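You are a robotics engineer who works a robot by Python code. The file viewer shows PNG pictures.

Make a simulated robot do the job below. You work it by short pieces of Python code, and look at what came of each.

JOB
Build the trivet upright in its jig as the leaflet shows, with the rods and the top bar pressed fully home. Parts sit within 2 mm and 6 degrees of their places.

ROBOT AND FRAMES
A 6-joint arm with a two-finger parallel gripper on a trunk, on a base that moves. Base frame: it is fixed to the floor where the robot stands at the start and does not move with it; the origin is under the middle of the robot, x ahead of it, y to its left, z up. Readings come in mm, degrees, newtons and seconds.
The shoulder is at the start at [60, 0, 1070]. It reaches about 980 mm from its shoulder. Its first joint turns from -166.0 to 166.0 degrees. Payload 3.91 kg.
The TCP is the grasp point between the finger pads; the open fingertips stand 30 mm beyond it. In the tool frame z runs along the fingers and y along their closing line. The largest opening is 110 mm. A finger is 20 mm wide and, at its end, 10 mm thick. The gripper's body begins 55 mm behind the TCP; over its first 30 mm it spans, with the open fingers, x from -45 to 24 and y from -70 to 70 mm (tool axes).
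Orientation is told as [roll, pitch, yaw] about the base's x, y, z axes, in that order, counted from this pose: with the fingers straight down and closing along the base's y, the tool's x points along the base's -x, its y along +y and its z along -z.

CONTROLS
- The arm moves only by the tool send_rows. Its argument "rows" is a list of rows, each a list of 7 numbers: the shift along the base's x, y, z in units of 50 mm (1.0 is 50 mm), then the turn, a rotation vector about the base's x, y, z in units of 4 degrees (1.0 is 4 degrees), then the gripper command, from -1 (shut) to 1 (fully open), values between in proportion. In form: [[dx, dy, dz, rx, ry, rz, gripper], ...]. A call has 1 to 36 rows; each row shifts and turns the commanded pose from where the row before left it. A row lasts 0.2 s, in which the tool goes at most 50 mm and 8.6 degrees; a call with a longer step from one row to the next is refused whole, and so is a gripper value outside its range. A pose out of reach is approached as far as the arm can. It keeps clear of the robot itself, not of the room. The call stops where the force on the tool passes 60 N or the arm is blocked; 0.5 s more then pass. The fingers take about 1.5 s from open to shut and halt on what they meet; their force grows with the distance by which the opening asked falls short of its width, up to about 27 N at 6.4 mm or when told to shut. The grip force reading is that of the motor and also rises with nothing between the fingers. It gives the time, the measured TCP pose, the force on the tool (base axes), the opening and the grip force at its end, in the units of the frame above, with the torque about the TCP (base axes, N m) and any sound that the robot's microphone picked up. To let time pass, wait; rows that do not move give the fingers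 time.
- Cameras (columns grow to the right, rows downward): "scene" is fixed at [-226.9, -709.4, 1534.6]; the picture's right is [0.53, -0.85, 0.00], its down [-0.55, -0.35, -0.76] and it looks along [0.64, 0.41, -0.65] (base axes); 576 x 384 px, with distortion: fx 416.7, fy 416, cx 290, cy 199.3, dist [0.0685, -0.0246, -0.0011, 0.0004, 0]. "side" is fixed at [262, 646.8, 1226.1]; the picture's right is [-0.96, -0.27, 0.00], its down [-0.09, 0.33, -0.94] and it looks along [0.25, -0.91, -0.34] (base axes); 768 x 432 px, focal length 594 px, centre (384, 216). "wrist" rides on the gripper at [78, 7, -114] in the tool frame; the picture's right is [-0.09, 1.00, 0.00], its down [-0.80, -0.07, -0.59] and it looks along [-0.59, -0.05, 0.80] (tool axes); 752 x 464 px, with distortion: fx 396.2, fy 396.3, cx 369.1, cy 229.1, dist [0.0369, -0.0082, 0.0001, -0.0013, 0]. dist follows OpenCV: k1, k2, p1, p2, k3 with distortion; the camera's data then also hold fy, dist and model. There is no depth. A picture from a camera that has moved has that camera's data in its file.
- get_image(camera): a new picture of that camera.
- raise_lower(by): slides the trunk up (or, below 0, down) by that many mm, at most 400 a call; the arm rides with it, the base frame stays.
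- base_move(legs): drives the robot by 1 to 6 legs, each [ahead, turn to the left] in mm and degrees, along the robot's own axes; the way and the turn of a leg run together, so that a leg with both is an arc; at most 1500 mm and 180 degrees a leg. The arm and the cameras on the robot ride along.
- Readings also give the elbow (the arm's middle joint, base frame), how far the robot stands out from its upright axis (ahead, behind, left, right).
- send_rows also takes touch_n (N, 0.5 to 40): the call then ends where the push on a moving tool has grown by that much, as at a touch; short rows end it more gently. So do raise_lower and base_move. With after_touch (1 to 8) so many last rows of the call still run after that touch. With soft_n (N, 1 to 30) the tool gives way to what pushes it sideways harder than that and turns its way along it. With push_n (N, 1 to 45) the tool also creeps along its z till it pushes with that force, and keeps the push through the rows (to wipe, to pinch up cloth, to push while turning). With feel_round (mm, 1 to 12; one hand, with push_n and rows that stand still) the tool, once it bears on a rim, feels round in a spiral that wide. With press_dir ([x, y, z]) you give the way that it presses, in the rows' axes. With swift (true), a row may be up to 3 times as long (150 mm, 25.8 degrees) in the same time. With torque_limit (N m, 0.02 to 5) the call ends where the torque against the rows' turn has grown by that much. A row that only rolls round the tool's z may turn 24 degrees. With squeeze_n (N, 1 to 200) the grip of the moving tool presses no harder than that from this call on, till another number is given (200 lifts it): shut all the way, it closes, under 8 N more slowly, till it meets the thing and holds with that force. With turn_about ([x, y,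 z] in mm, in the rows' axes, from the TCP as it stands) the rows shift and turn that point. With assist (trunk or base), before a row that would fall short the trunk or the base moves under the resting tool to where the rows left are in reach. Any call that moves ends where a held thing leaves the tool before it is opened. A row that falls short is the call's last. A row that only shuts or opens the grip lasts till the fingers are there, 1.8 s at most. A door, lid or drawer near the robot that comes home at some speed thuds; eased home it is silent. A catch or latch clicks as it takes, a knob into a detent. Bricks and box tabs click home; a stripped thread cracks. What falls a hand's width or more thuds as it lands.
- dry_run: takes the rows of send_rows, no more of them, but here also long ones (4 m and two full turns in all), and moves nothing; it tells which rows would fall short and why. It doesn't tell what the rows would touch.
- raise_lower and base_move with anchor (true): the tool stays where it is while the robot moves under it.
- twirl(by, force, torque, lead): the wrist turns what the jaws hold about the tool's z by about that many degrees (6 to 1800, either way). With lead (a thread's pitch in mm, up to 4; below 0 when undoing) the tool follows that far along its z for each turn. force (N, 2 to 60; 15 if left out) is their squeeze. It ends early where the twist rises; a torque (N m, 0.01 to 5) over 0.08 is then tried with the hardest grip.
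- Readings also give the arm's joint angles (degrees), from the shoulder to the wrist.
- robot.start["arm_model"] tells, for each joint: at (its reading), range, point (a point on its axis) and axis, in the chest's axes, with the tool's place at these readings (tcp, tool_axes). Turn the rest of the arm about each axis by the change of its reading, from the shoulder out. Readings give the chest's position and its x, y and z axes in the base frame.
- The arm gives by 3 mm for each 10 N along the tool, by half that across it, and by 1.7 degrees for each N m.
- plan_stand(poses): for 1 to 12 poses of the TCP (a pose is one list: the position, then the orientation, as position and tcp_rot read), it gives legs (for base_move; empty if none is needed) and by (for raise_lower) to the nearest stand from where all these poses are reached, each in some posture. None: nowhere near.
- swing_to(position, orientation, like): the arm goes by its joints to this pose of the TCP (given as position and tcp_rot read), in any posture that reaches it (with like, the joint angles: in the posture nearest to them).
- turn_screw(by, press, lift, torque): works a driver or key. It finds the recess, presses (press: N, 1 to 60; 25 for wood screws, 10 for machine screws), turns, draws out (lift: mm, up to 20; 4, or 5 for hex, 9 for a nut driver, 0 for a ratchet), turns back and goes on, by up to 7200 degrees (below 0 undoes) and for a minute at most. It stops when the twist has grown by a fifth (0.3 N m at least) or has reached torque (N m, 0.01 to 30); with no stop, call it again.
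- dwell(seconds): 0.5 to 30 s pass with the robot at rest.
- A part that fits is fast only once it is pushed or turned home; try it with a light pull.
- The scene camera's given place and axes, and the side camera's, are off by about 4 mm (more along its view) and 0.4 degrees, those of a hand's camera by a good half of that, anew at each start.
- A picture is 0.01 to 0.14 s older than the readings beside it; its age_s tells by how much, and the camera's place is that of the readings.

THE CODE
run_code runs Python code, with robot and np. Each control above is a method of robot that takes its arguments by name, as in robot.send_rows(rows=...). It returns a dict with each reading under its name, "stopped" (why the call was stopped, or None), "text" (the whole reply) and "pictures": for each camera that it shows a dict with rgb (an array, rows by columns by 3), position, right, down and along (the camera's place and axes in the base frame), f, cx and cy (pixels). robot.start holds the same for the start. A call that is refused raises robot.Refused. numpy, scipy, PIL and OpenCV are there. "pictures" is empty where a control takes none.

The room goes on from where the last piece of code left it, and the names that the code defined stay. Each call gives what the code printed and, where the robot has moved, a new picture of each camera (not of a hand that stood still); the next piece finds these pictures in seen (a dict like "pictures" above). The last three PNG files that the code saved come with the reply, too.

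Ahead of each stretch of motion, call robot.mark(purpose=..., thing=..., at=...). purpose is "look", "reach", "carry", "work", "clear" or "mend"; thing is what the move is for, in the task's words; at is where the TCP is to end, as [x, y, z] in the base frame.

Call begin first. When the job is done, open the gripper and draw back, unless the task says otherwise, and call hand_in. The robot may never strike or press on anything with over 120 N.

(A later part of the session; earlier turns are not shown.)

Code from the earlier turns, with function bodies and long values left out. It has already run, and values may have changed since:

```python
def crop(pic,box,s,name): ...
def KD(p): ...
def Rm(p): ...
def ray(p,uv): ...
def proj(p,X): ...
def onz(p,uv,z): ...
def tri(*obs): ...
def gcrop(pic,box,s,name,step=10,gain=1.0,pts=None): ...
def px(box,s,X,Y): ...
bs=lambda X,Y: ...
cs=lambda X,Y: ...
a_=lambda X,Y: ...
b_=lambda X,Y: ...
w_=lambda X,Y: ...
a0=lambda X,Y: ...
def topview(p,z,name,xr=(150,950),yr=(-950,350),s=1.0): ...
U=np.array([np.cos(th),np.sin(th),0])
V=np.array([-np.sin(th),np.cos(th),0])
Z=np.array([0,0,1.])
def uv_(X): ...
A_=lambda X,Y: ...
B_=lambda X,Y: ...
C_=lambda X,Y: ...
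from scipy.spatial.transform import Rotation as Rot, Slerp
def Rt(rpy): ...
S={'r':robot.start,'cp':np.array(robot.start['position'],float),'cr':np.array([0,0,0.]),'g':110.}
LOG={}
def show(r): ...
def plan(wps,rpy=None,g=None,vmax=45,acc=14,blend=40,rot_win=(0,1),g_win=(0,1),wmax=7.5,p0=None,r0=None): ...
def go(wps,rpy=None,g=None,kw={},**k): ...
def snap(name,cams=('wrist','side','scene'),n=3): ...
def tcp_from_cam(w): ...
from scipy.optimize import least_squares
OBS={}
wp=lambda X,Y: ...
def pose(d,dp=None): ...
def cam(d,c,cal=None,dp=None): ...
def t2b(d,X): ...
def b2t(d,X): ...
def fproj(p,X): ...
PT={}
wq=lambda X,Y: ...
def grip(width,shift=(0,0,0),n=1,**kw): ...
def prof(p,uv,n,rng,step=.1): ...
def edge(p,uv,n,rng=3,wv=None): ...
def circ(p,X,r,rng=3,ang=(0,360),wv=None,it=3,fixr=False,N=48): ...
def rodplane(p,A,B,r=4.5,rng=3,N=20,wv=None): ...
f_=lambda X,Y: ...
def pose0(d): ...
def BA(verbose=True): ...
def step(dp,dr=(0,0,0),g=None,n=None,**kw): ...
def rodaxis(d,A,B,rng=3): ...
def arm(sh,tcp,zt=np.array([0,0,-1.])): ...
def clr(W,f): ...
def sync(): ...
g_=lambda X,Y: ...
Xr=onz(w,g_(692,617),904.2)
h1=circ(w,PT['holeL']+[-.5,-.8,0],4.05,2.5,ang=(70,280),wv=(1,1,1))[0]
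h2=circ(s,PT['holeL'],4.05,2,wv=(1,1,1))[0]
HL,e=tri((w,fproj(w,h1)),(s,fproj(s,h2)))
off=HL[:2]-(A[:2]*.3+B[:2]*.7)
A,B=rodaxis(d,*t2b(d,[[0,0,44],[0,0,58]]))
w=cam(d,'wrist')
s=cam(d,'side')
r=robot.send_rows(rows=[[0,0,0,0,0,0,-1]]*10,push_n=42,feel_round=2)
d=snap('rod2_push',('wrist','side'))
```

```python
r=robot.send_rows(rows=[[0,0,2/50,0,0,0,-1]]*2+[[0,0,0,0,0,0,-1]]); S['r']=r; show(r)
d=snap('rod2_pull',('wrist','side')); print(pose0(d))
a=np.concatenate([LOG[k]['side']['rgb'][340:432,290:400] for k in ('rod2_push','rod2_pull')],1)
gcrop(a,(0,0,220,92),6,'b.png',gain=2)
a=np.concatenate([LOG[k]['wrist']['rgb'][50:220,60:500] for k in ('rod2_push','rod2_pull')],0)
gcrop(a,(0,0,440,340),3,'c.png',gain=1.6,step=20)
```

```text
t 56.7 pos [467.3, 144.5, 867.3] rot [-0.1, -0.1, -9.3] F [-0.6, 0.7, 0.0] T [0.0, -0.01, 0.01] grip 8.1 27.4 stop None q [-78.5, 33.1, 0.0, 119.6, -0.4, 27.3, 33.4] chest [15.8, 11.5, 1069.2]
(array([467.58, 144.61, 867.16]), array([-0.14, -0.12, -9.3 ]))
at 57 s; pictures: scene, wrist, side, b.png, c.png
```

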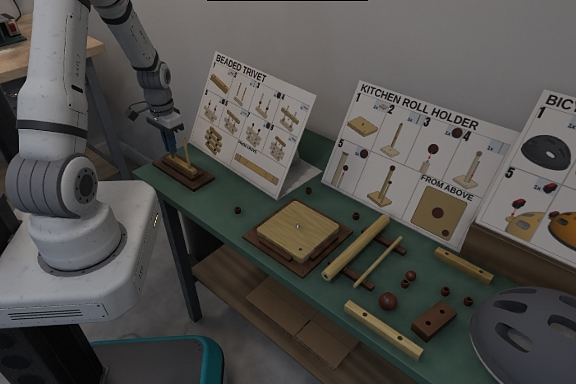

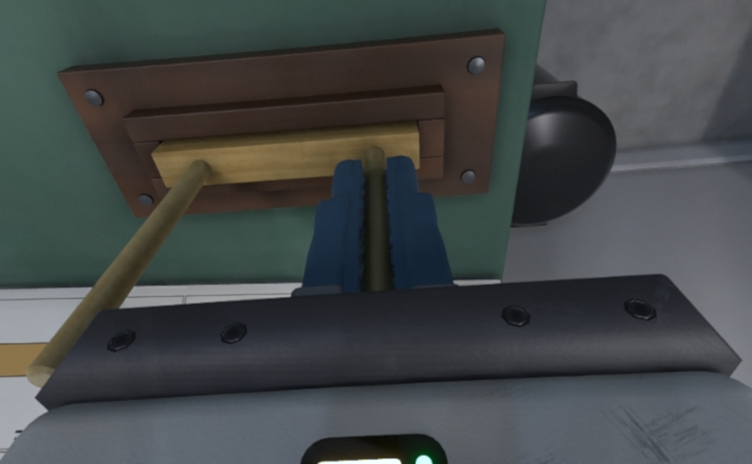

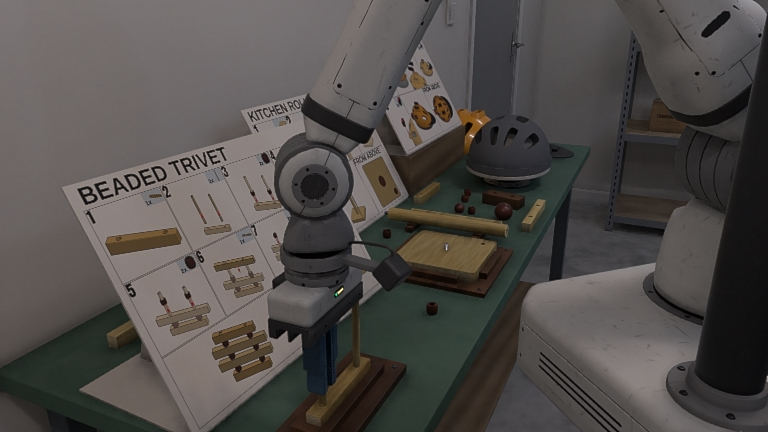

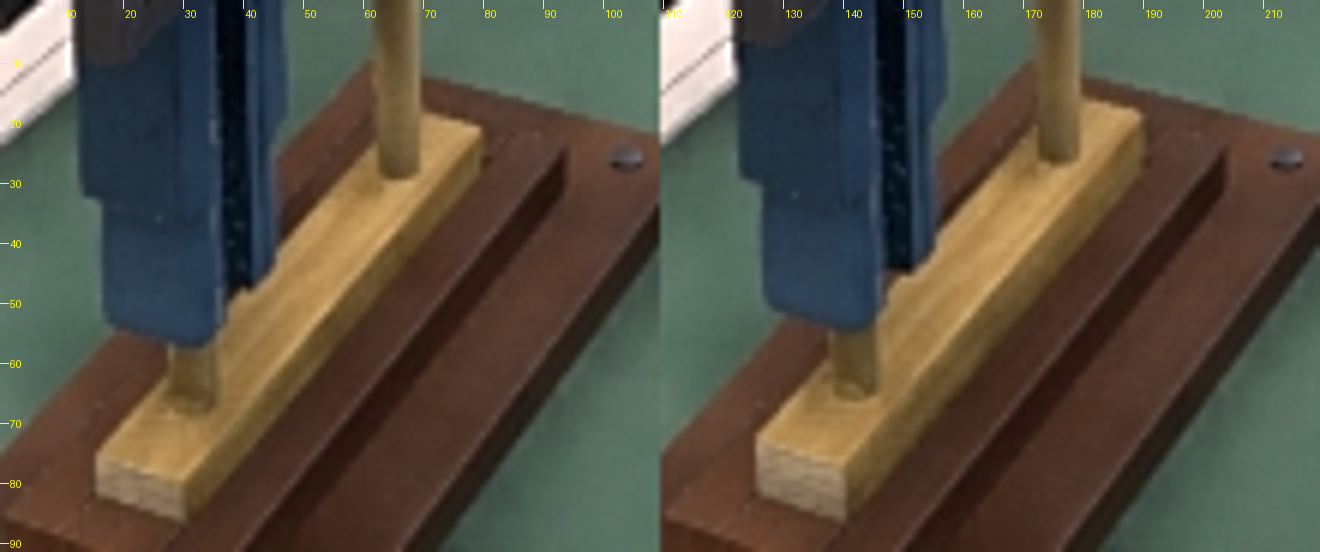

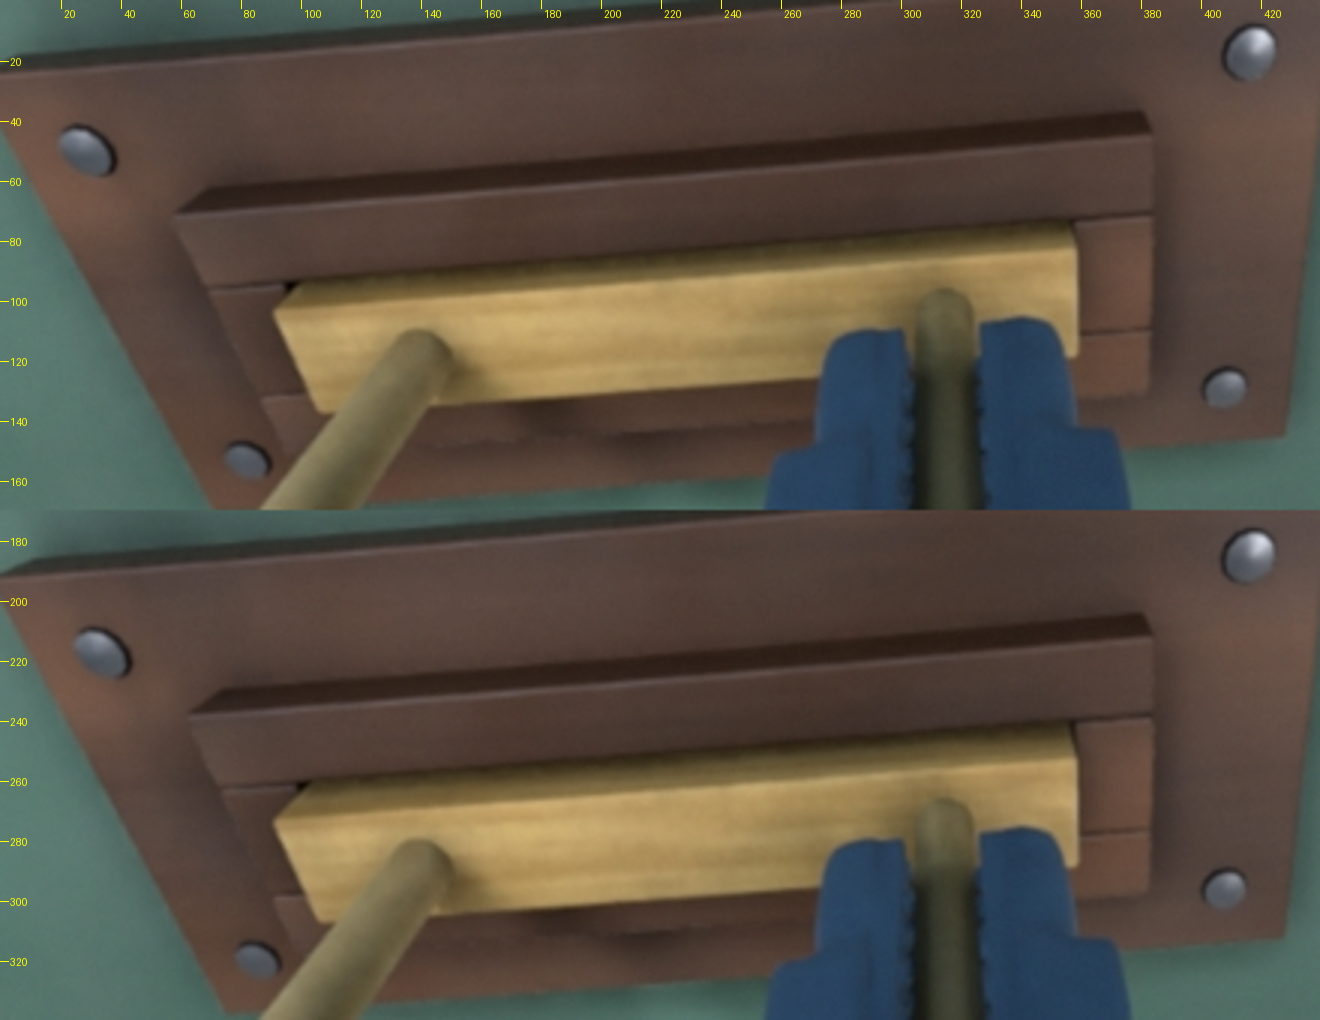

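```python
r=robot.send_rows(rows=[[-.2/50,-.2/50,-1.6/50,0,0,0,-1]]*2); S['r']=r; show(r)
robot.mark(purpose='clear',thing='second rod',at=[467,144,990])
r=grip(36); sync()
robot.mark(purpose='reach',thing='first bead',at=[402.7,-145.9,850])
go([[467,144.3,1005],[402.7,-145.9,985],[402.7,-145.9,850]],[0,0,-9.3],blend=[45,80])
d=snap('b1_pre'); print(pose0(d)); w=cam(d,'wrist')
gcrop(w,(310,90,440,220),8,'a.png',gain=2,pts=fproj(w,[PT['bead1'],PT['bead1']+[0,0,8]]))
gcrop(cam(d,'side'),(290,270,400,432),7,'b.png',gain=2,pts=fproj(cam(d,'side'),[PT['holeL']+[0,0,108],PT['holeR']+[0,0,108]]))
```

```text
t 57.3 pos [466.9, 144.9, 864.7] rot [-0.1, -0.1, -9.3] F [-0.6, -0.3, 0.3] T [0.03, -0.02, 0.0] grip 8.1 26.8 stop None q [-78.5, 33.5, 0.0, 119.6, -0.4, 26.9, 33.4] chest [15.8, 11.5, 1069.3]
t 58.1 pos [467.0, 145.0, 864.8] rot [0.0, -0.1, -9.3] F [0.4, 0.1, 2.2] T [0.01, -0.01, 0.0] grip 36.1 0.0 stop None q [-78.5, 33.5, 0.0, 119.6, -0.4, 26.9, 33.4] chest [15.9, 11.5, 1069.3]
t 61.5 pos [400.5, -146.2, 849.0] rot [-0.1, -0.1, -9.3] F [0.3, -0.1, 0.1] T [0.0, -0.03, -0.03] grip 36.1 0.1 stop None q [-37.5, 29.5, 0.0, 134.9, -0.5, 15.4, -7.4] chest [16.0, 11.3, 1069.3]
  err [-2.2 -0.3 -1. ] rows 15
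(array([ 401.36, -146.54,  848.72]), array([-0.16, -0.16, -9.26]))
at 62 s; pictures: scene, wrist, side, a.png, b.png
```

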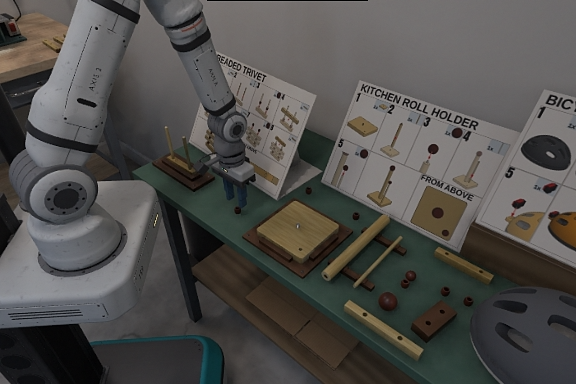

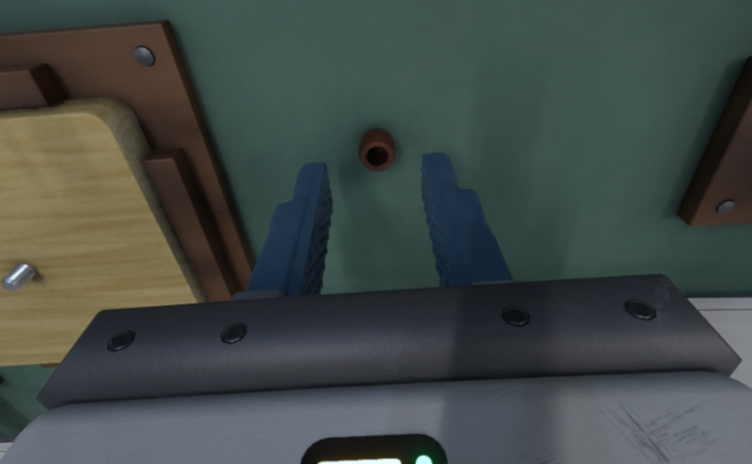

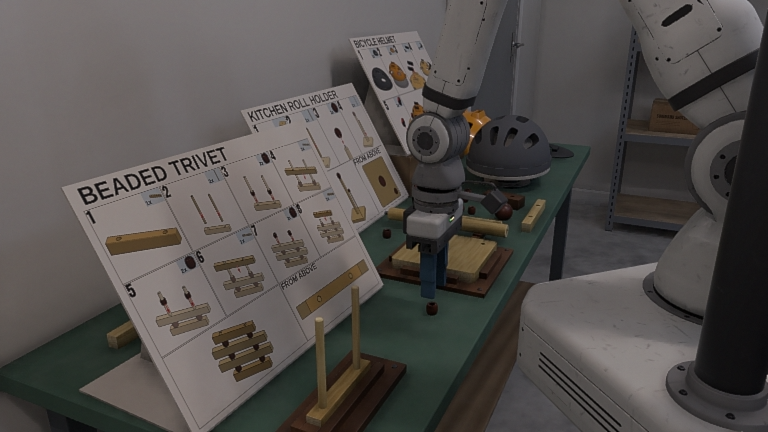

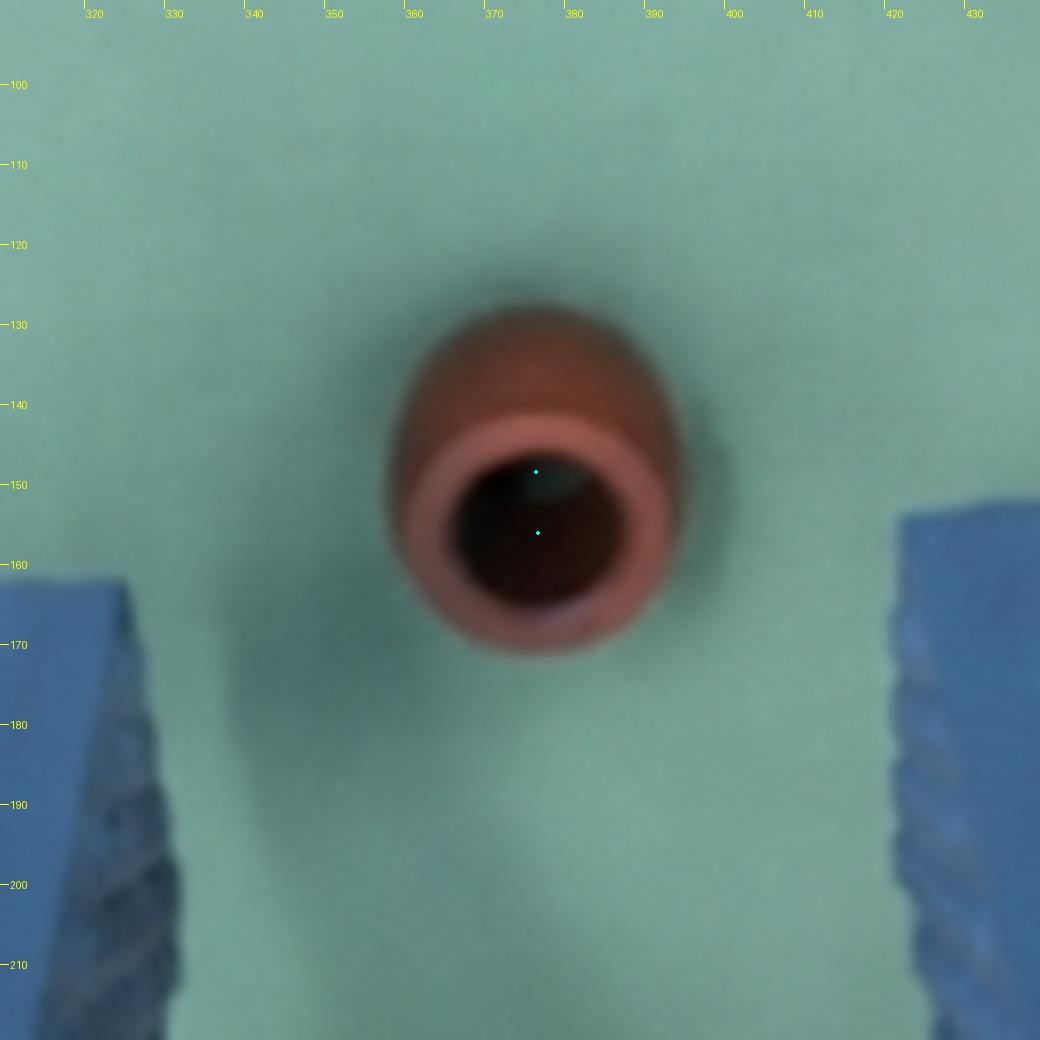

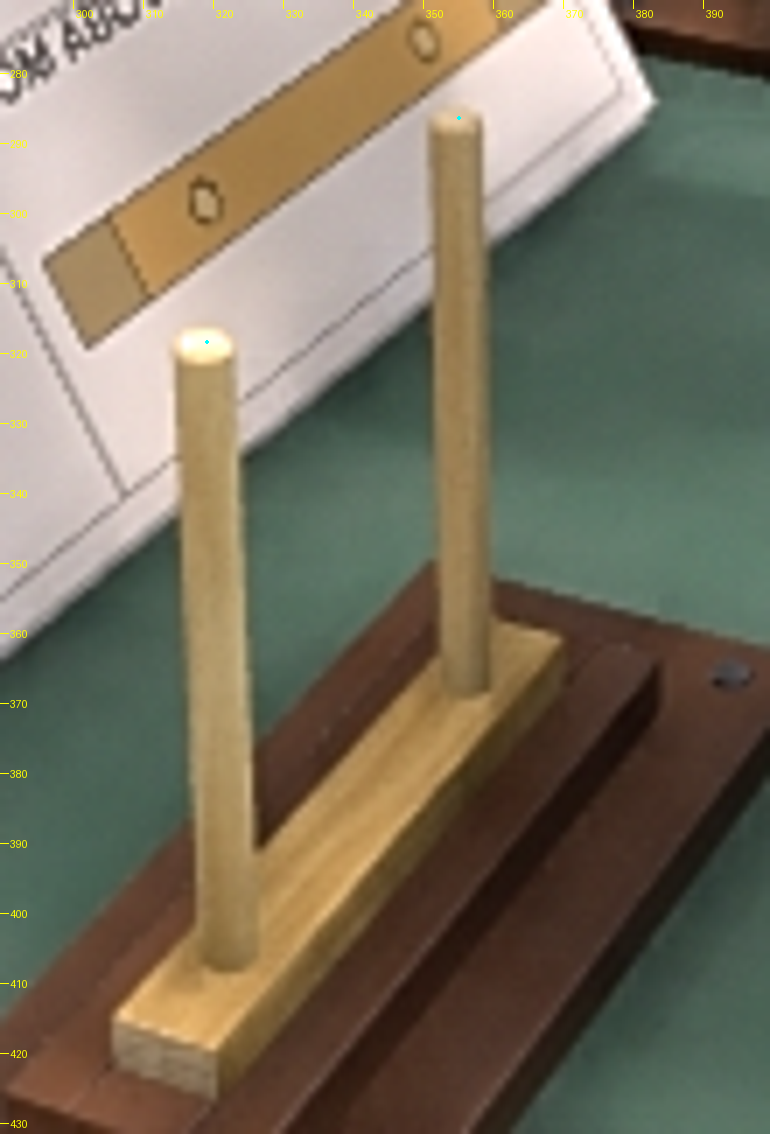

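```python
ZT=779.5
def beadtop(d,X0,rng=4):
    w=cam(d,'wrist'); X,r,e,E=circ(w,X0,5.0,rng,wv=(1,.5,.5)); print(' bore',X,r,e); return X
d=LOG['b1_pre']; Xb=beadtop(d,np.r_[PT['bead1'][:2],ZT+16])
robot.mark(purpose='reach',thing='first bead',at=[Xb[0],Xb[1],813])
go([[Xb[0],Xb[1],813.5]],acc=7)
r=grip(0)
d=snap('b1_grip',('wrist','side')); print(pose0(d))
Xb=beadtop(d,np.r_[pose0(d)[0][:2],ZT+16],6); BT=b2t(d,Xb); print('bead in tool',BT)
gcrop(cam(d,'wrist'),(320,130,430,240),7,'a.png',gain=2.2,pts=fproj(cam(d,'wrist'),Xb))
RL=np.array([466.8,144.3,919.4]); RR=np.array([454.0,65.3,919.4])
if 12<r['grip_width']<19:
    robot.mark(purpose='carry',thing='first bead',at=[RR[0],RR[1],968])
    o=Rt([0,0,-9.3])@BT; c=S['cp']
    go([c+[0,0,180],[RR[0]-o[0],RR[1]-o[1],1000],[RR[0]-o[0],RR[1]-o[1],970]],blend=[70,25],acc=11)
    d=snap('b1_over',('wrist','side')); print(pose0(d)); w=cam(d,'wrist')
    gcrop(w,(320,90,430,230),7,'b.png',gain=1.8,pts=fproj(w,[RR,t2b(d,BT)]))
```

```text
bore [ 402.58 -145.82  795.5 ] 4.880331333467727 0.05926101902590908
t 63.0 pos [404.6, -146.1, 813.3] rot [-0.1, -0.1, -9.3] F [-0.1, -0.4, -0.4] T [-0.03, -0.07, -0.01] grip 36.1 0.2 stop None q [-37.7, 35.4, 0.0, 133.9, -0.8, 10.6, -7.0] chest [15.9, 11.4, 1069.3]
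  err [ 2.02 -0.28 -0.2 ] rows 5
t 64.0 pos [404.3, -146.1, 813.2] rot [-0.1, -0.1, -9.3] F [0.1, 0.6, -0.6] T [-0.04, -0.03, -0.02] grip 16.7 27.0 stop None q [-37.7, 35.4, 0.0, 133.9, -0.8, 10.5, -7.0] chest [15.9, 11.4, 1069.3]
(array([ 404.51, -145.6 ,  812.67]), array([-0.19, -0.13, -9.3 ]))
 bore [ 402.64 -145.27  795.5 ] 4.834363682986003 0.0657581567222163
bead in tool [ 1.94  0.08 17.17]
t 67.0 pos [455.8, 64.4, 969.6] rot [-0.1, -0.1, -9.3] F [0.2, 1.2, -1.1] T [-0.01, 0.0, 0.01] grip 16.7 27.5 stop None q [-68.8, 17.6, 0.0, 123.7, -0.3, 38.7, 23.7] chest [16.0, 11.5, 1069.3]
  err [-0.1  -0.51 -0.4 ] rows 13
(array([456.86,  63.83, 969.44]), array([-0.2 , -0.18, -9.29]))
at 67 s; pictures: scene, wrist, side, a.png, b.png
```

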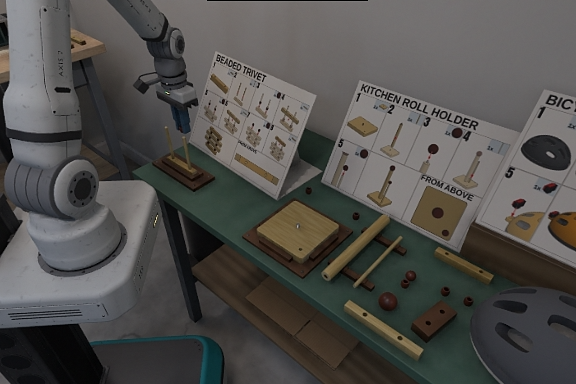

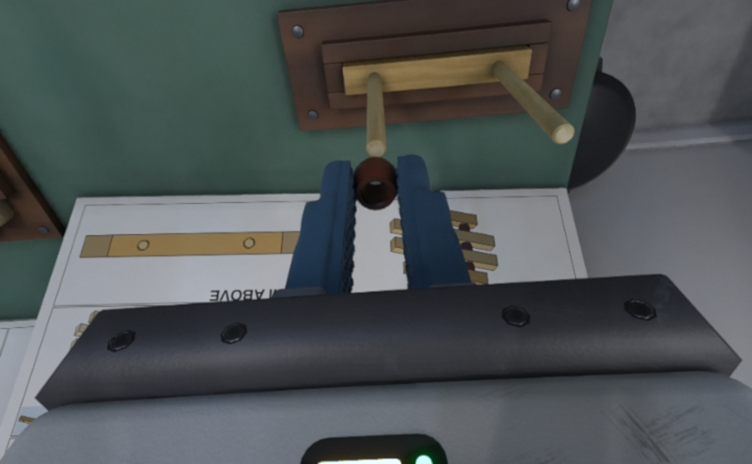

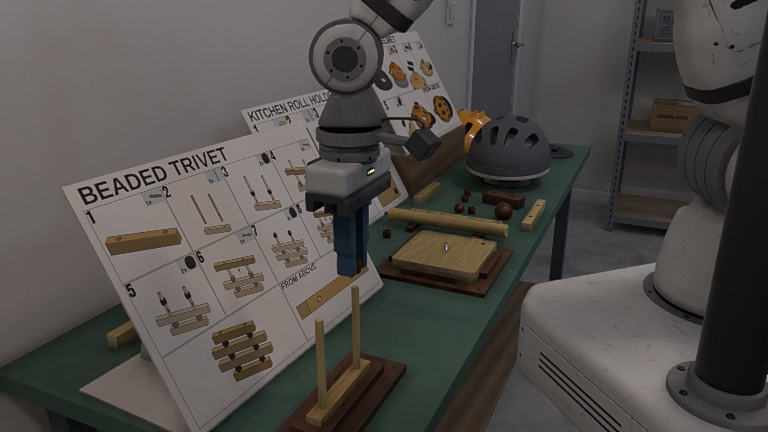

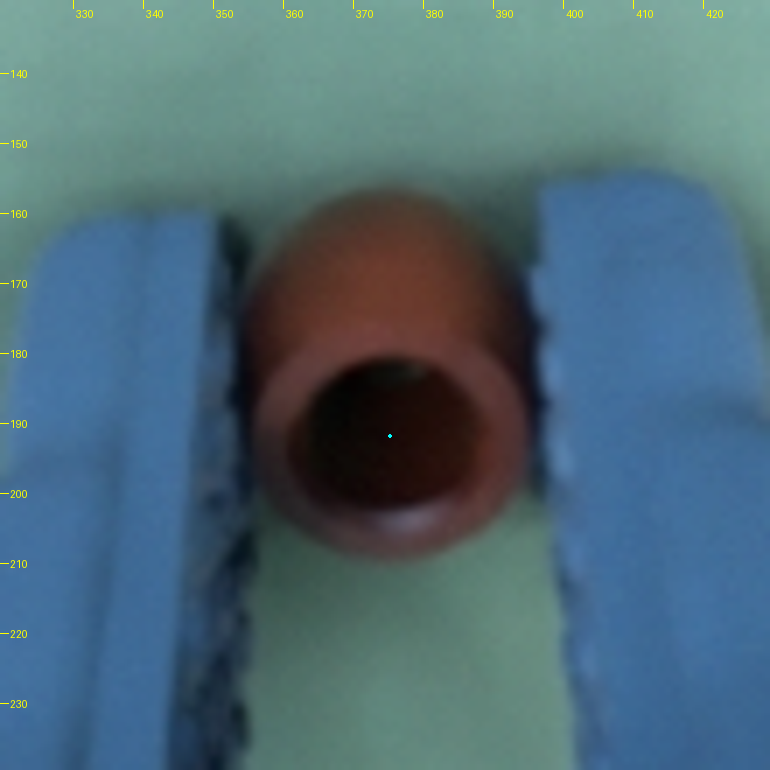

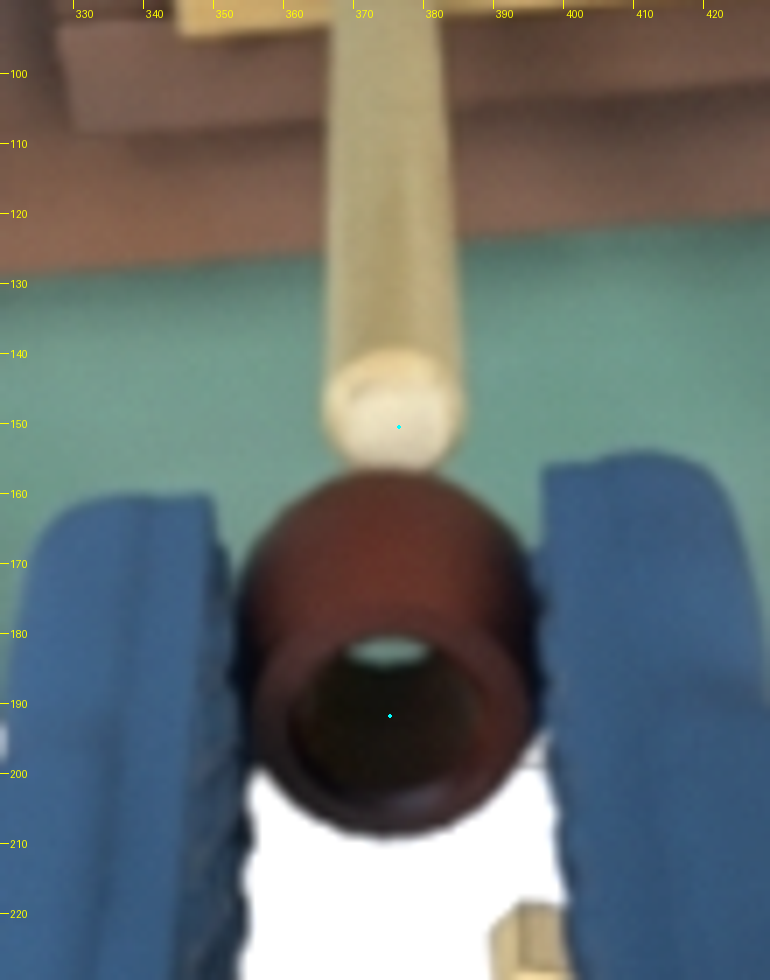

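```python
robot.mark(purpose='carry',thing='first bead',at=[456,65,868])
r=step([-.1,.2,-26],n=6,touch_n=4)
if not r['stopped']:
    d=snap('b1_on',('wrist','side'),n=1); gcrop(d['wrist'],(320,110,430,230),6,'a.png',gain=2)
    go([np.r_[S['cp'][:2],869]],acc=7,vmax=14)
    d=snap('b1_down',('wrist','side'),n=1); gcrop(d['side'],(290,270,400,432),5,'b.png',gain=2)
```

```text
t 68.7 pos [455.7, 64.7, 942.4] rot [-0.1, -0.1, -9.3] F [0.6, -0.9, 0.5] T [-0.01, 0.02, 0.02] grip 16.7 26.6 stop None q [-68.9, 20.6, 0.0, 125.0, -0.3, 34.4, 23.8] chest [15.9, 11.4, 1069.3]
t 70.8 pos [455.9, 65.2, 868.7] rot [-0.1, -0.1, -9.3] F [-0.2, -0.3, -0.4] T [0.01, 0.04, 0.0] grip 16.7 27.2 stop None q [-69.1, 30.1, 0.0, 126.1, -0.5, 23.7, 24.1] chest [15.9, 11.4, 1069.3]
  err [ 0.1   0.09 -0.3 ] rows 8
at 71 s; pictures: scene, wrist, side, a.png, b.png
```

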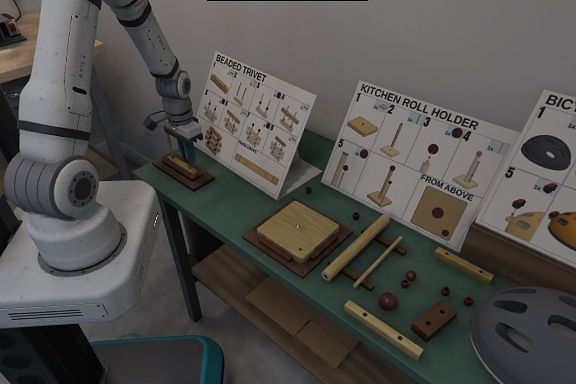

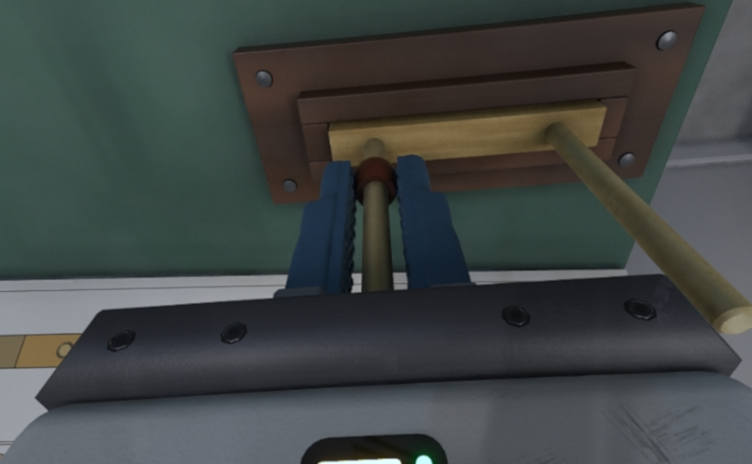

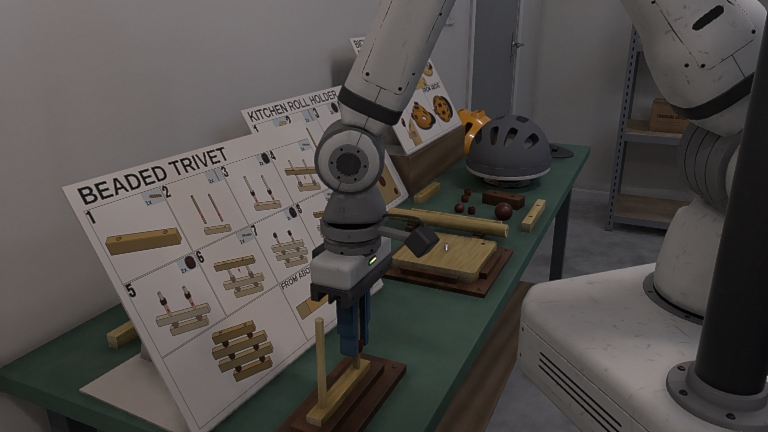

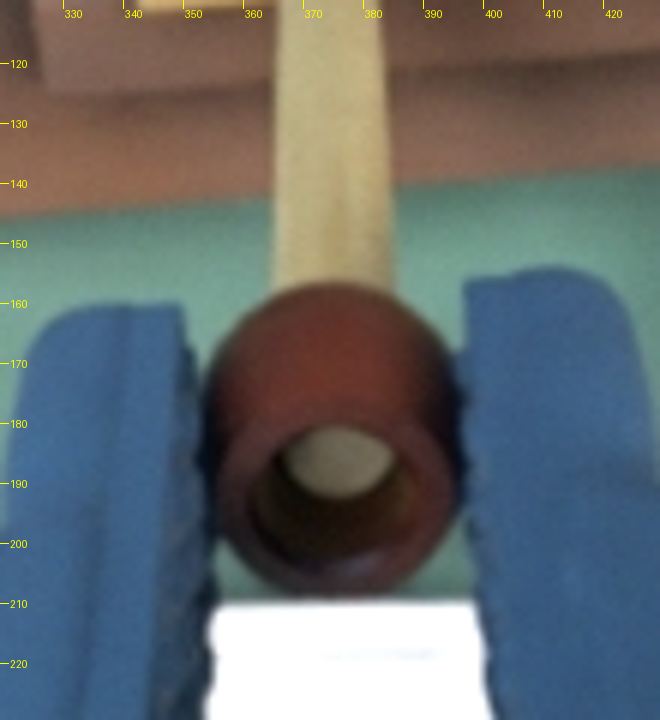

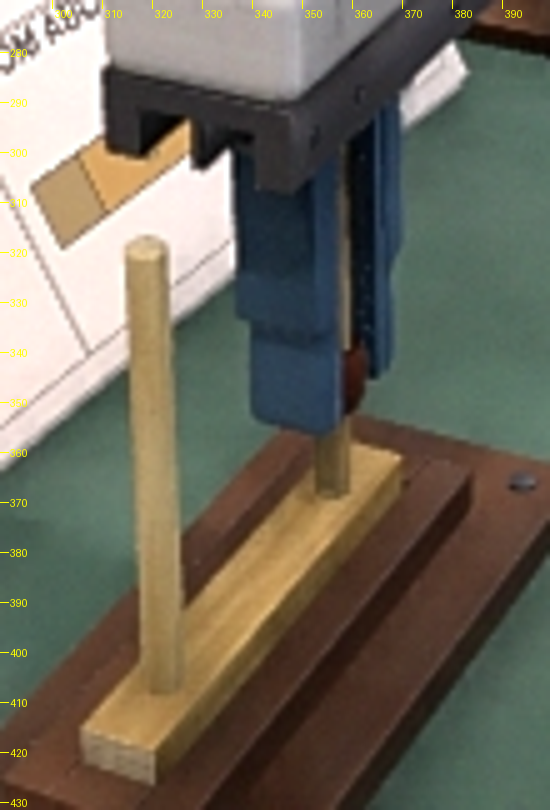

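```python
from scipy.spatial import cKDTree
scn=cam('rod1_done','scene'); sdn=cam('rodN_pre','side')
PT['bead2']=onz(scn,cs(112,123),ZT+8); print('bead2',PT['bead2'],uv_(PT['bead2']))
def quad(a,b,c,d_,st=4):
    a,b,c,d_=map(np.array,(a,b,c,d_)); n=int(np.linalg.norm(b-a)/st)+2; m=int(np.linalg.norm(d_-a)/st)+2
    s,t=np.meshgrid(np.linspace(0,1,n),np.linspace(0,1,m)); s=s.reshape(-1,1);t=t.reshape(-1,1)
    return (1-t)*((1-s)*a+s*b)+t*((1-s)*d_+s*c)
l1BL=onz(scn,bs(292,612),ZT+2); l1BR=PT['leafBR']; l1TR=np.array([641.25,-243.4,1046.4]); l1TL=PT['leafTL']
l2BL=onz(scn,bs(1087,855),ZT+2); l2BR,e1=tri((scn,cs(1015,495)),(sdn,a_(272,465))); l2TL,e2=tri((scn,(359,79.5)),(sdn,(240.5,110))); l2TR,e3=tri((scn,(520,131)),(sdn,(352,83)))
l3BL,e4=tri((scn,cs(1112,312)),(sdn,a_(258,178))); l3TL,e5=tri((scn,(543,89)),(sdn,(349,38)))
for n,x in dict(l1BL=l1BL,l1BR=l1BR,l1TR=l1TR,l1TL=l1TL,l2BL=l2BL,l2BR=l2BR,l2TL=l2TL,l2TR=l2TR,l3BL=l3BL,l3TL=l3TL).items(): print(n,x,uv_(x))
print(e1,e2,e3,e4,e5)
xyz=lambda u,v,z:u*U+v*V+z*Z
ph,tt=np.meshgrid(np.linspace(0,2*np.pi,160),np.linspace(0,np.pi/2,40))
ENV={'leaf1':quad(l1BL,l1BR,l1TR,l1TL),'leaf2':quad(l2BL,l2BR,l2BR+l2TL-l2BL,l2TL),'leaf3':quad(l3BL,l3BL-420*V,l3TL-420*V,l3TL),
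'block':quad(xyz(670,-588,ZT),xyz(670,-1010,ZT),xyz(670,-1010,l3BL[2]),xyz(670,-588,l3BL[2])),'wall':quad(xyz(940,400,700),xyz(940,-300,700),xyz(940,-300,1500),xyz(940,400,1500),8),
'helmet':np.c_[(348+110*np.cos(ph)*np.cos(tt)).ravel(),(-892+135*np.sin(ph)*np.cos(tt)).ravel(),(820+120*np.sin(tt)).ravel()],
'rods':np.array([[p[0],p[1],z] for p in (RL,RR) for z in np.arange(812,920,2)])}
TREE={k:cKDTree(v) for k,v in ENV.items()}
def box(x,y,z,st=6):
    g=np.stack(np.meshgrid(*[np.linspace(a,b,int(abs(b-a)/st)+2) for a,b in (x,y,z)],indexing='ij'),-1); m=np.ones(g.shape[:3],bool); m[1:-1,1:-1,1:-1]=False; return g[m]
aa=np.linspace(0,2*np.pi,30)
HB=np.r_[box((-45,24),(-70,70),(-110,-55)),box((62,108),(-15,25),(-150,-104)),np.array([[37*np.cos(a),37*np.sin(a),z] for a in aa for z in np.arange(-180,-108,8)])]
def shoulder():
    r=S['r']; return np.array(r['chest position'])+60*np.array(r['chest axes'][0])
def check(rows,g=None,extra=None,sh=None,p0=None,r0=None):
    g=S['g'] if g is None else g; sh=shoulder() if sh is None else sh
    H=np.r_[HB,box((-10,10),(g/2,g/2+14),(-55,30)),box((-10,10),(-g/2-14,-g/2),(-55,30))]
    if extra is not None: H=np.r_[H,extra]
    p=(S['cp'] if p0 is None else np.array(p0,float)).copy(); R=Rt(S['cr'] if r0 is None else r0); out={}
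    for i,row in enumerate(rows):
        for k in range(3):
            p=p+np.array(row[:3])*50/3; R=Rot.from_rotvec(np.radians(np.array(row[3:6])*4/3)).as_matrix()@R
            W=p+H@R.T; a=arm(sh,p,R[:,2])
            for n,t in TREE.items():
                dd=t.query(W,distance_upper_bound=100)[0].min()
                if a is not None: dd=min(dd,(t.query(a[1]+np.outer(np.linspace(0,250,26),a[2]))[0]-np.r_[48,[40]*25]).min())
                if dd<out.get(n,(100,))[0]: out[n]=(round(dd),i)
    return out
rp=[0,-22,78]; Rb=Rt(rp); Tg=PT['bead2']-Rb@[4,0,25.8]; print(Tg, Tg+Rb@[10,0,30])
Th=Tg-35*Rb[:,2]
wps=[S['cp']+[0,0,135],[505,-300,975],Th-60*Rb[:,2],Th]
rows,*_=plan(wps,rp,34,blend=[45,80,40],rot_win=(.16,.82)); print(len(rows),check(rows,34),robot.dry_run(rows=rows)['text'])
```

```text
bead2 [ 576.1  -265.49  787.5 ] [ 611.43 -168.9   787.5 ]
l1BL [592.49 203.31 781.5 ] [551.85 296.38 781.5 ]
l1BR [ 496.77 -209.74  782.97] [ 524.14 -126.7   782.97]
l1TR [ 641.25 -243.4  1046.4 ] [ 672.16 -136.57 1046.4 ]
l1TL [ 737.21  166.14 1044.03] [ 700.68  283.09 1044.03]
l2BL [ 633.94 -274.38  781.5 ] [ 669.95 -168.33  781.5 ]
l2BR [ 565.51 -686.98  783.4 ] [ 669.1  -586.56  783.4 ]
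l2TL [ 780.75 -297.25 1044.88] [ 818.53 -167.17 1044.88]
l2TR [ 711.71 -708.69 1045.78] [ 816.88 -584.36 1045.78]
l3BL [ 573.56 -695.18  882.11] [ 678.37 -593.35  882.11]
l3TL [ 718.7  -717.12 1144.77] [ 825.14 -591.55 1144.77]
[array([-0.1,  0.2]), array([-0.1, -0.2])] [array([-0.,  0.]), array([-0., -0.])] [array([-0.5,  1.2]), array([-0.5, -1. ])] [array([-0. ,  0.1]), array([-0.1, -0.1])] [array([-0. ,  0.1]), array([-0. , -0.1])]
[ 574.86 -271.32  812.92] [ 575.27 -269.39  781.36]
22 {'rods': (8, 0), 'leaf1': (35, 21), 'leaf2': (41, 21)} every row is in reach
at 71 s; pictures: scene, wrist, side
```

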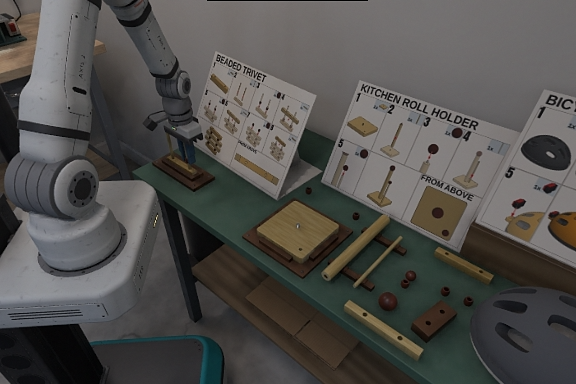

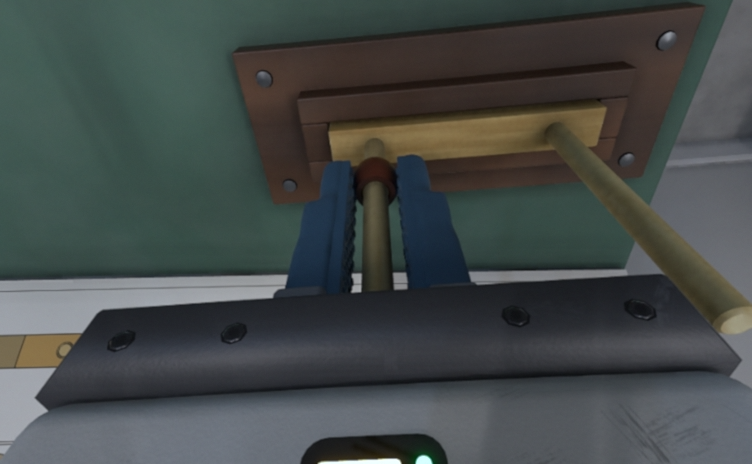

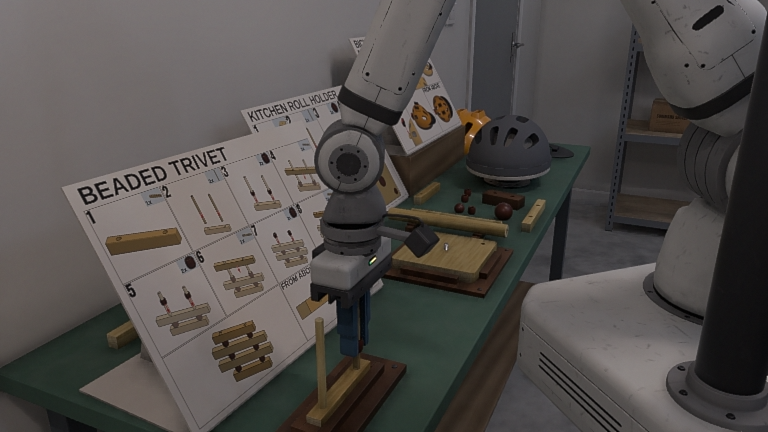

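```python
robot.mark(purpose='clear',thing='first bead',at=list(S['cp']+[0,0,120]))
r=grip(34); print([l for l in r['text'].split('\n') if 'sound' in l or 'heard' in l])
robot.mark(purpose='reach',thing='second bead',at=list(Tg))
go(wps,rp,34,blend=[45,80,40],rot_win=(.16,.82))
d=snap('b2_pre'); print(pose0(d)); w=cam(d,'wrist')
Xb=beadtop(d,PT['bead2']+[0,0,8])
gcrop(w,(310,90,440,220),7,'a.png',gain=2,pts=fproj(w,[Xb]))
gcrop(d['side'],(290,270,400,432),5,'b.png',gain=2)
```

```text
t 71.6 pos [456.1, 65.2, 868.5] rot [-0.1, -0.1, -9.3] F [-0.6, -0.6, -1.2] T [0.0, -0.01, 0.03] grip 33.5 0.0 stop None q [-69.1, 30.2, 0.0, 126.1, -0.5, 23.7, 24.1] chest [15.9, 11.4, 1069.3]
[]
t 76.5 pos [572.0, -283.5, 844.8] rot [-0.2, -22.2, 78.1] F [0.1, 0.3, 0.8] T [-0.01, 0.01, -0.02] grip 33.5 0.2 stop None q [-22.2, 50.4, 0.0, 89.8, 27.2, 51.1, -130.0] chest [16.1, 11.2, 1069.3]
  err [-0.13  0.64 -0.57] rows 22
(array([ 573.34, -283.77,  845.3 ]), array([ -0.24, -22.25,  78.15]))
 bore [ 575.94 -265.93  795.5 ] 4.711489138757882 0.06391940655343209
at 77 s; pictures: scene, wrist, side, a.png, b.png
```

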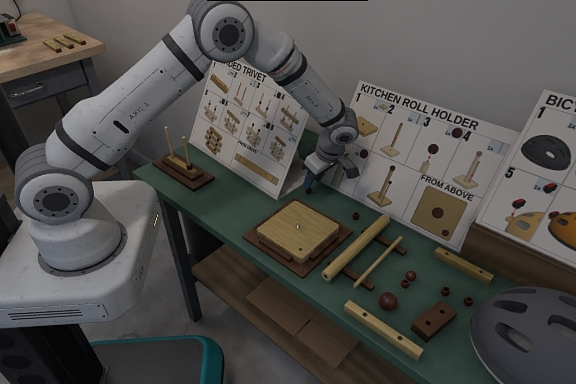

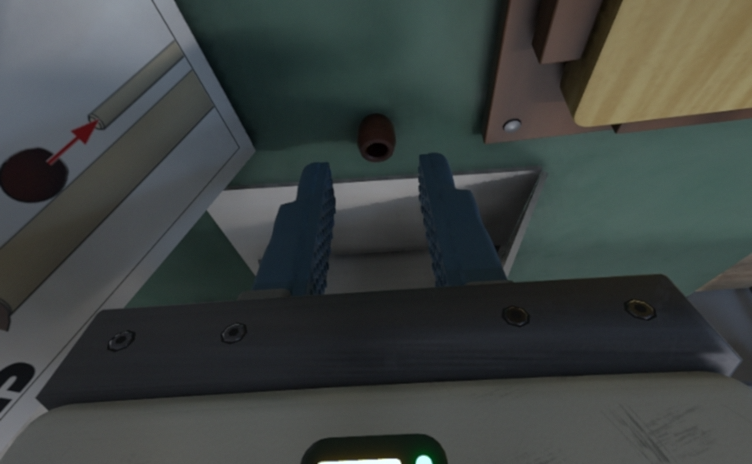

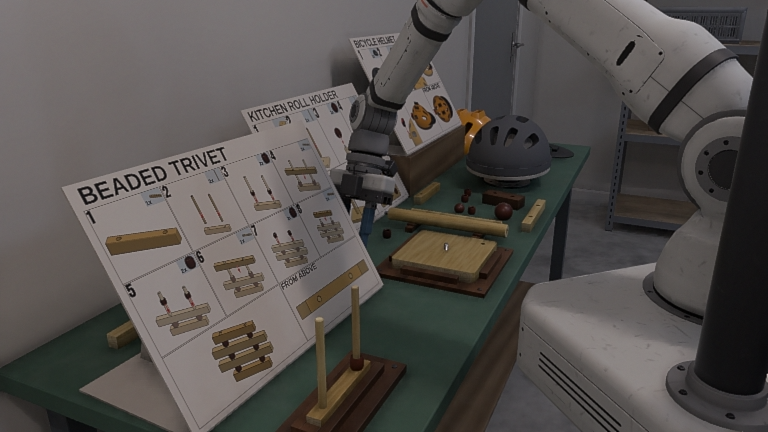

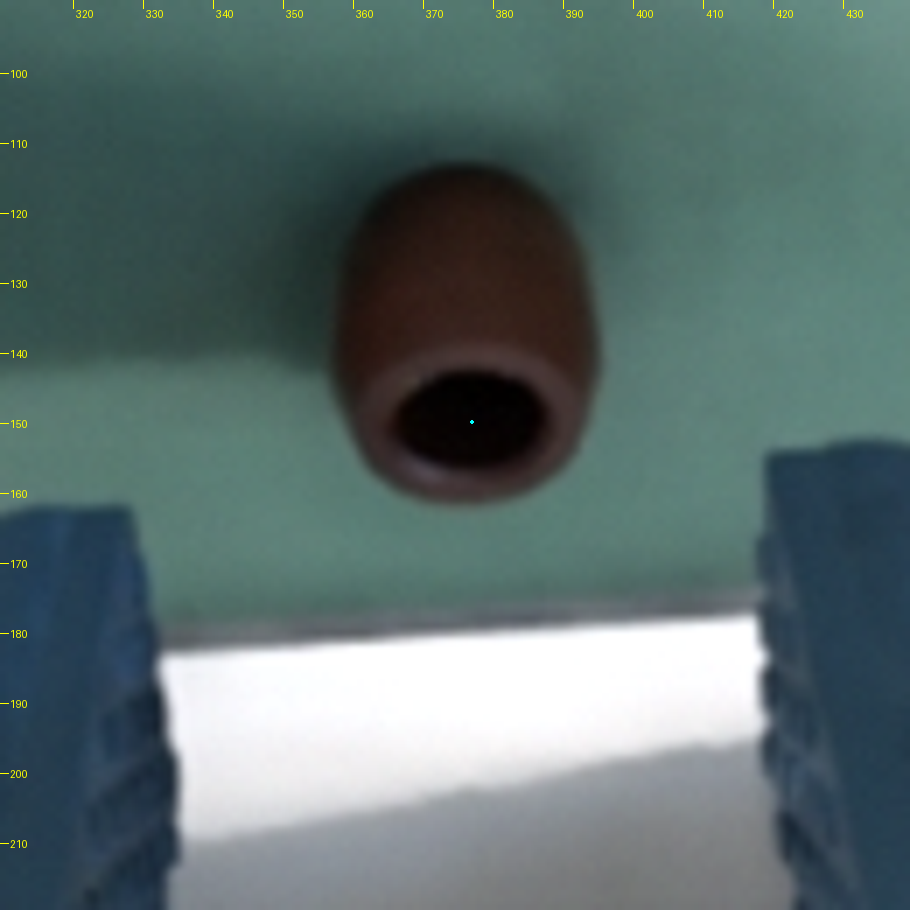

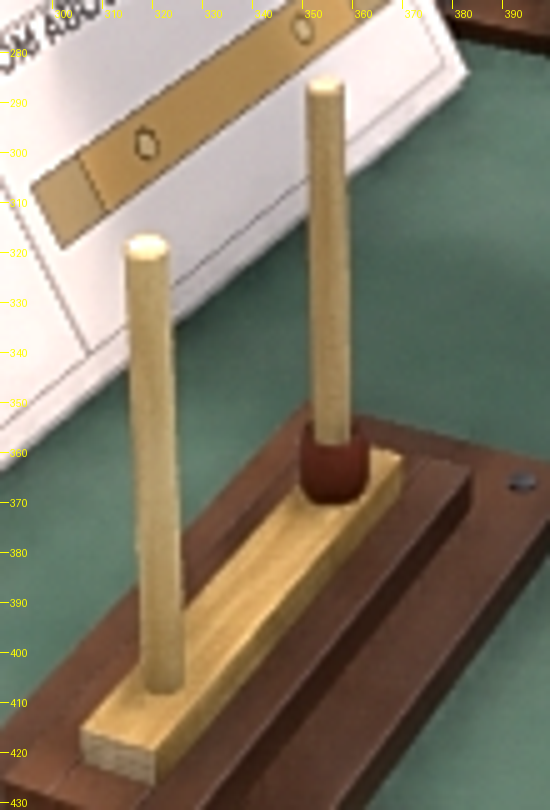

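```python
BR=[7.4,8.6]
def beadsil(w,C,ax=np.array([0,0,1.]),rng=3,skip_sides=False,fit_shape=False):
    # fit the centre (x,y; z fixed) of an upright bead to its outline
    C=np.array(C,float); phs=np.radians(np.arange(0,360,5.))
    if skip_sides: phs=phs[np.abs(np.sin(phs))>.7]
    nn=np.c_[np.cos(phs),np.sin(phs)]; a=np.radians(np.arange(0,360,4.)); zz=np.linspace(-8,8,9)
    def sup(x):
        rr=x[3]+(x[2]-x[3])*(zz/8)**2
        Q=np.concatenate([np.c_[r*np.cos(a),r*np.sin(a),0*a+z] for r,z in zip(rr,zz)])+[x[0],x[1],C[2]]
        u=fproj(w,Q); return u[(u@nn.T).argmax(0)]
    x=np.r_[C[:2],BR]
    for k in range(3):
        u=sup(x); E=np.array([edge(w,p,n,rng if k==0 else 2,(0,1,1))[0] for p,n in zip(u,nn)])
        so=least_squares(lambda y:np.r_[((sup(y)-E)*nn).sum(1),(y[2:]-BR)*(0.01 if fit_shape else 3)],x,loss='cauchy',f_scale=.4,diff_step=1e-5); x=so.x
    print(' sil',x,np.median(np.abs(so.fun))); return np.r_[x[:2],C[2]],E
for k,X in (('b1_pre',PT['bead1']),('b2_pre',PT['bead2'])): C,E=beadsil(cam(k,'wrist'),np.r_[X[:2],ZT+8],fit_shape=True)
print(b2t('b1_grip',beadsil(cam('b1_grip','wrist'),[402.6,-145.3,ZT+8],skip_sides=True)[0]))
Tg=C-Rb@[4,0,25.8]+[0,0,.4]
robot.mark(purpose='reach',thing='second bead',at=list(Tg))
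r=go([Tg],acc=7,kw=dict(touch_n=5))
r=grip(0)
d=snap('b2_grip',('wrist','side')); print(pose0(d)); w=cam(d,'wrist')
Xb=beadtop(d,C+[0,0,8],5); C,E=beadsil(w,Xb-[0,0,8],skip_sides=True); BT=b2t(d,C); print('bead in tool',BT)
gcrop(w,(320,130,430,240),7,'a.png',gain=2.2,pts=np.r_[E,[fproj(w,Xb)]])
if 12<r['grip_width']<19:
    o=Rb@BT; c=S['cp']; T=RL+[0,0,22]-o
    wps=[c-95*Rb[:,2],[505,-290,975],T+[0,0,45],T]
    rows,*_=plan(wps,blend=[40,80,35],acc=11); ck=check(rows,17); t=robot.dry_run(rows=rows)['text']; print(ck,t)
    if min(v[0] for v in ck.values())>=10 and 'every' in t:
        robot.mark(purpose='carry',thing='second bead',at=list(T))
        go(wps,blend=[40,80,35],acc=11)
        d=snap('b2_over',('wrist','side')); print(pose0(d)); w=cam(d,'wrist')
        gcrop(w,(320,0,430,230),5,'b.png',gain=1.8,pts=fproj(w,[RL,RR,t2b(d,BT)]))
        gcrop(d['side'],(280,260,380,360),9,'c.png',gain=2,pts=fproj(cam(d,'side'),[RL,RR,t2b(d,BT)]))
```

```text
sil [ 403.07 -145.98    7.42    8.79] 0.12832061118858468
 sil [ 576.32 -265.32    7.31    8.76] 0.09635637182175284
 sil [ 403.31 -145.49    7.34    8.6 ] 0.11337170576517505
[ 1.26 -0.   25.17]
t 78.4 pos [576.1, -271.2, 813.7] rot [-0.2, -22.2, 78.1] F [-0.2, -0.1, -0.3] T [0.01, 0.02, 0.01] grip 33.5 0.2 stop None q [-23.3, 53.4, 0.0, 89.9, 28.8, 48.0, -131.0] chest [16.1, 11.3, 1069.3]
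  err [ 1.02 -0.06  0.38] rows 5
t 79.2 pos [577.1, -271.6, 814.0] rot [-0.2, -22.2, 78.1] F [-0.4, -0.5, 0.7] T [-0.01, 0.0, 0.01] grip 16.6 26.9 stop None q [-23.3, 53.4, 0.0, 89.9, 28.7, 48.1, -131.0] chest [16.0, 11.3, 1069.3]
(array([ 577.39, -271.53,  814.56]), array([ -0.21, -22.25,  78.1 ]))
 bore [ 579.05 -263.98  795.5 ] 6.394417387069549 0.23101508052815856
 sil [ 578.84 -265.09    7.38    8.6 ] 0.1012172331249042
bead in tool [ 4.14  0.01 27.54]
{'leaf1': (22, 0), 'leaf2': (29, 0), 'rods': (21, 17)} every row is in reach
t 83.3 pos [464.2, 137.5, 969.8] rot [-0.2, -22.2, 78.1] F [0.4, -0.1, 0.2] T [0.03, 0.0, 0.0] grip 16.6 26.7 stop None q [-68.8, 18.5, 0.0, 125.8, 40.1, 31.7, -97.7] chest [15.8, 11.5, 1069.3]
  err [-1.26 -0.46  1.31] rows 18
(array([465.3 , 137.77, 969.25]), array([ -0.26, -22.27,  78.09]))
at 83 s; pictures: scene, wrist, side, a.png, b.png, c.png
```

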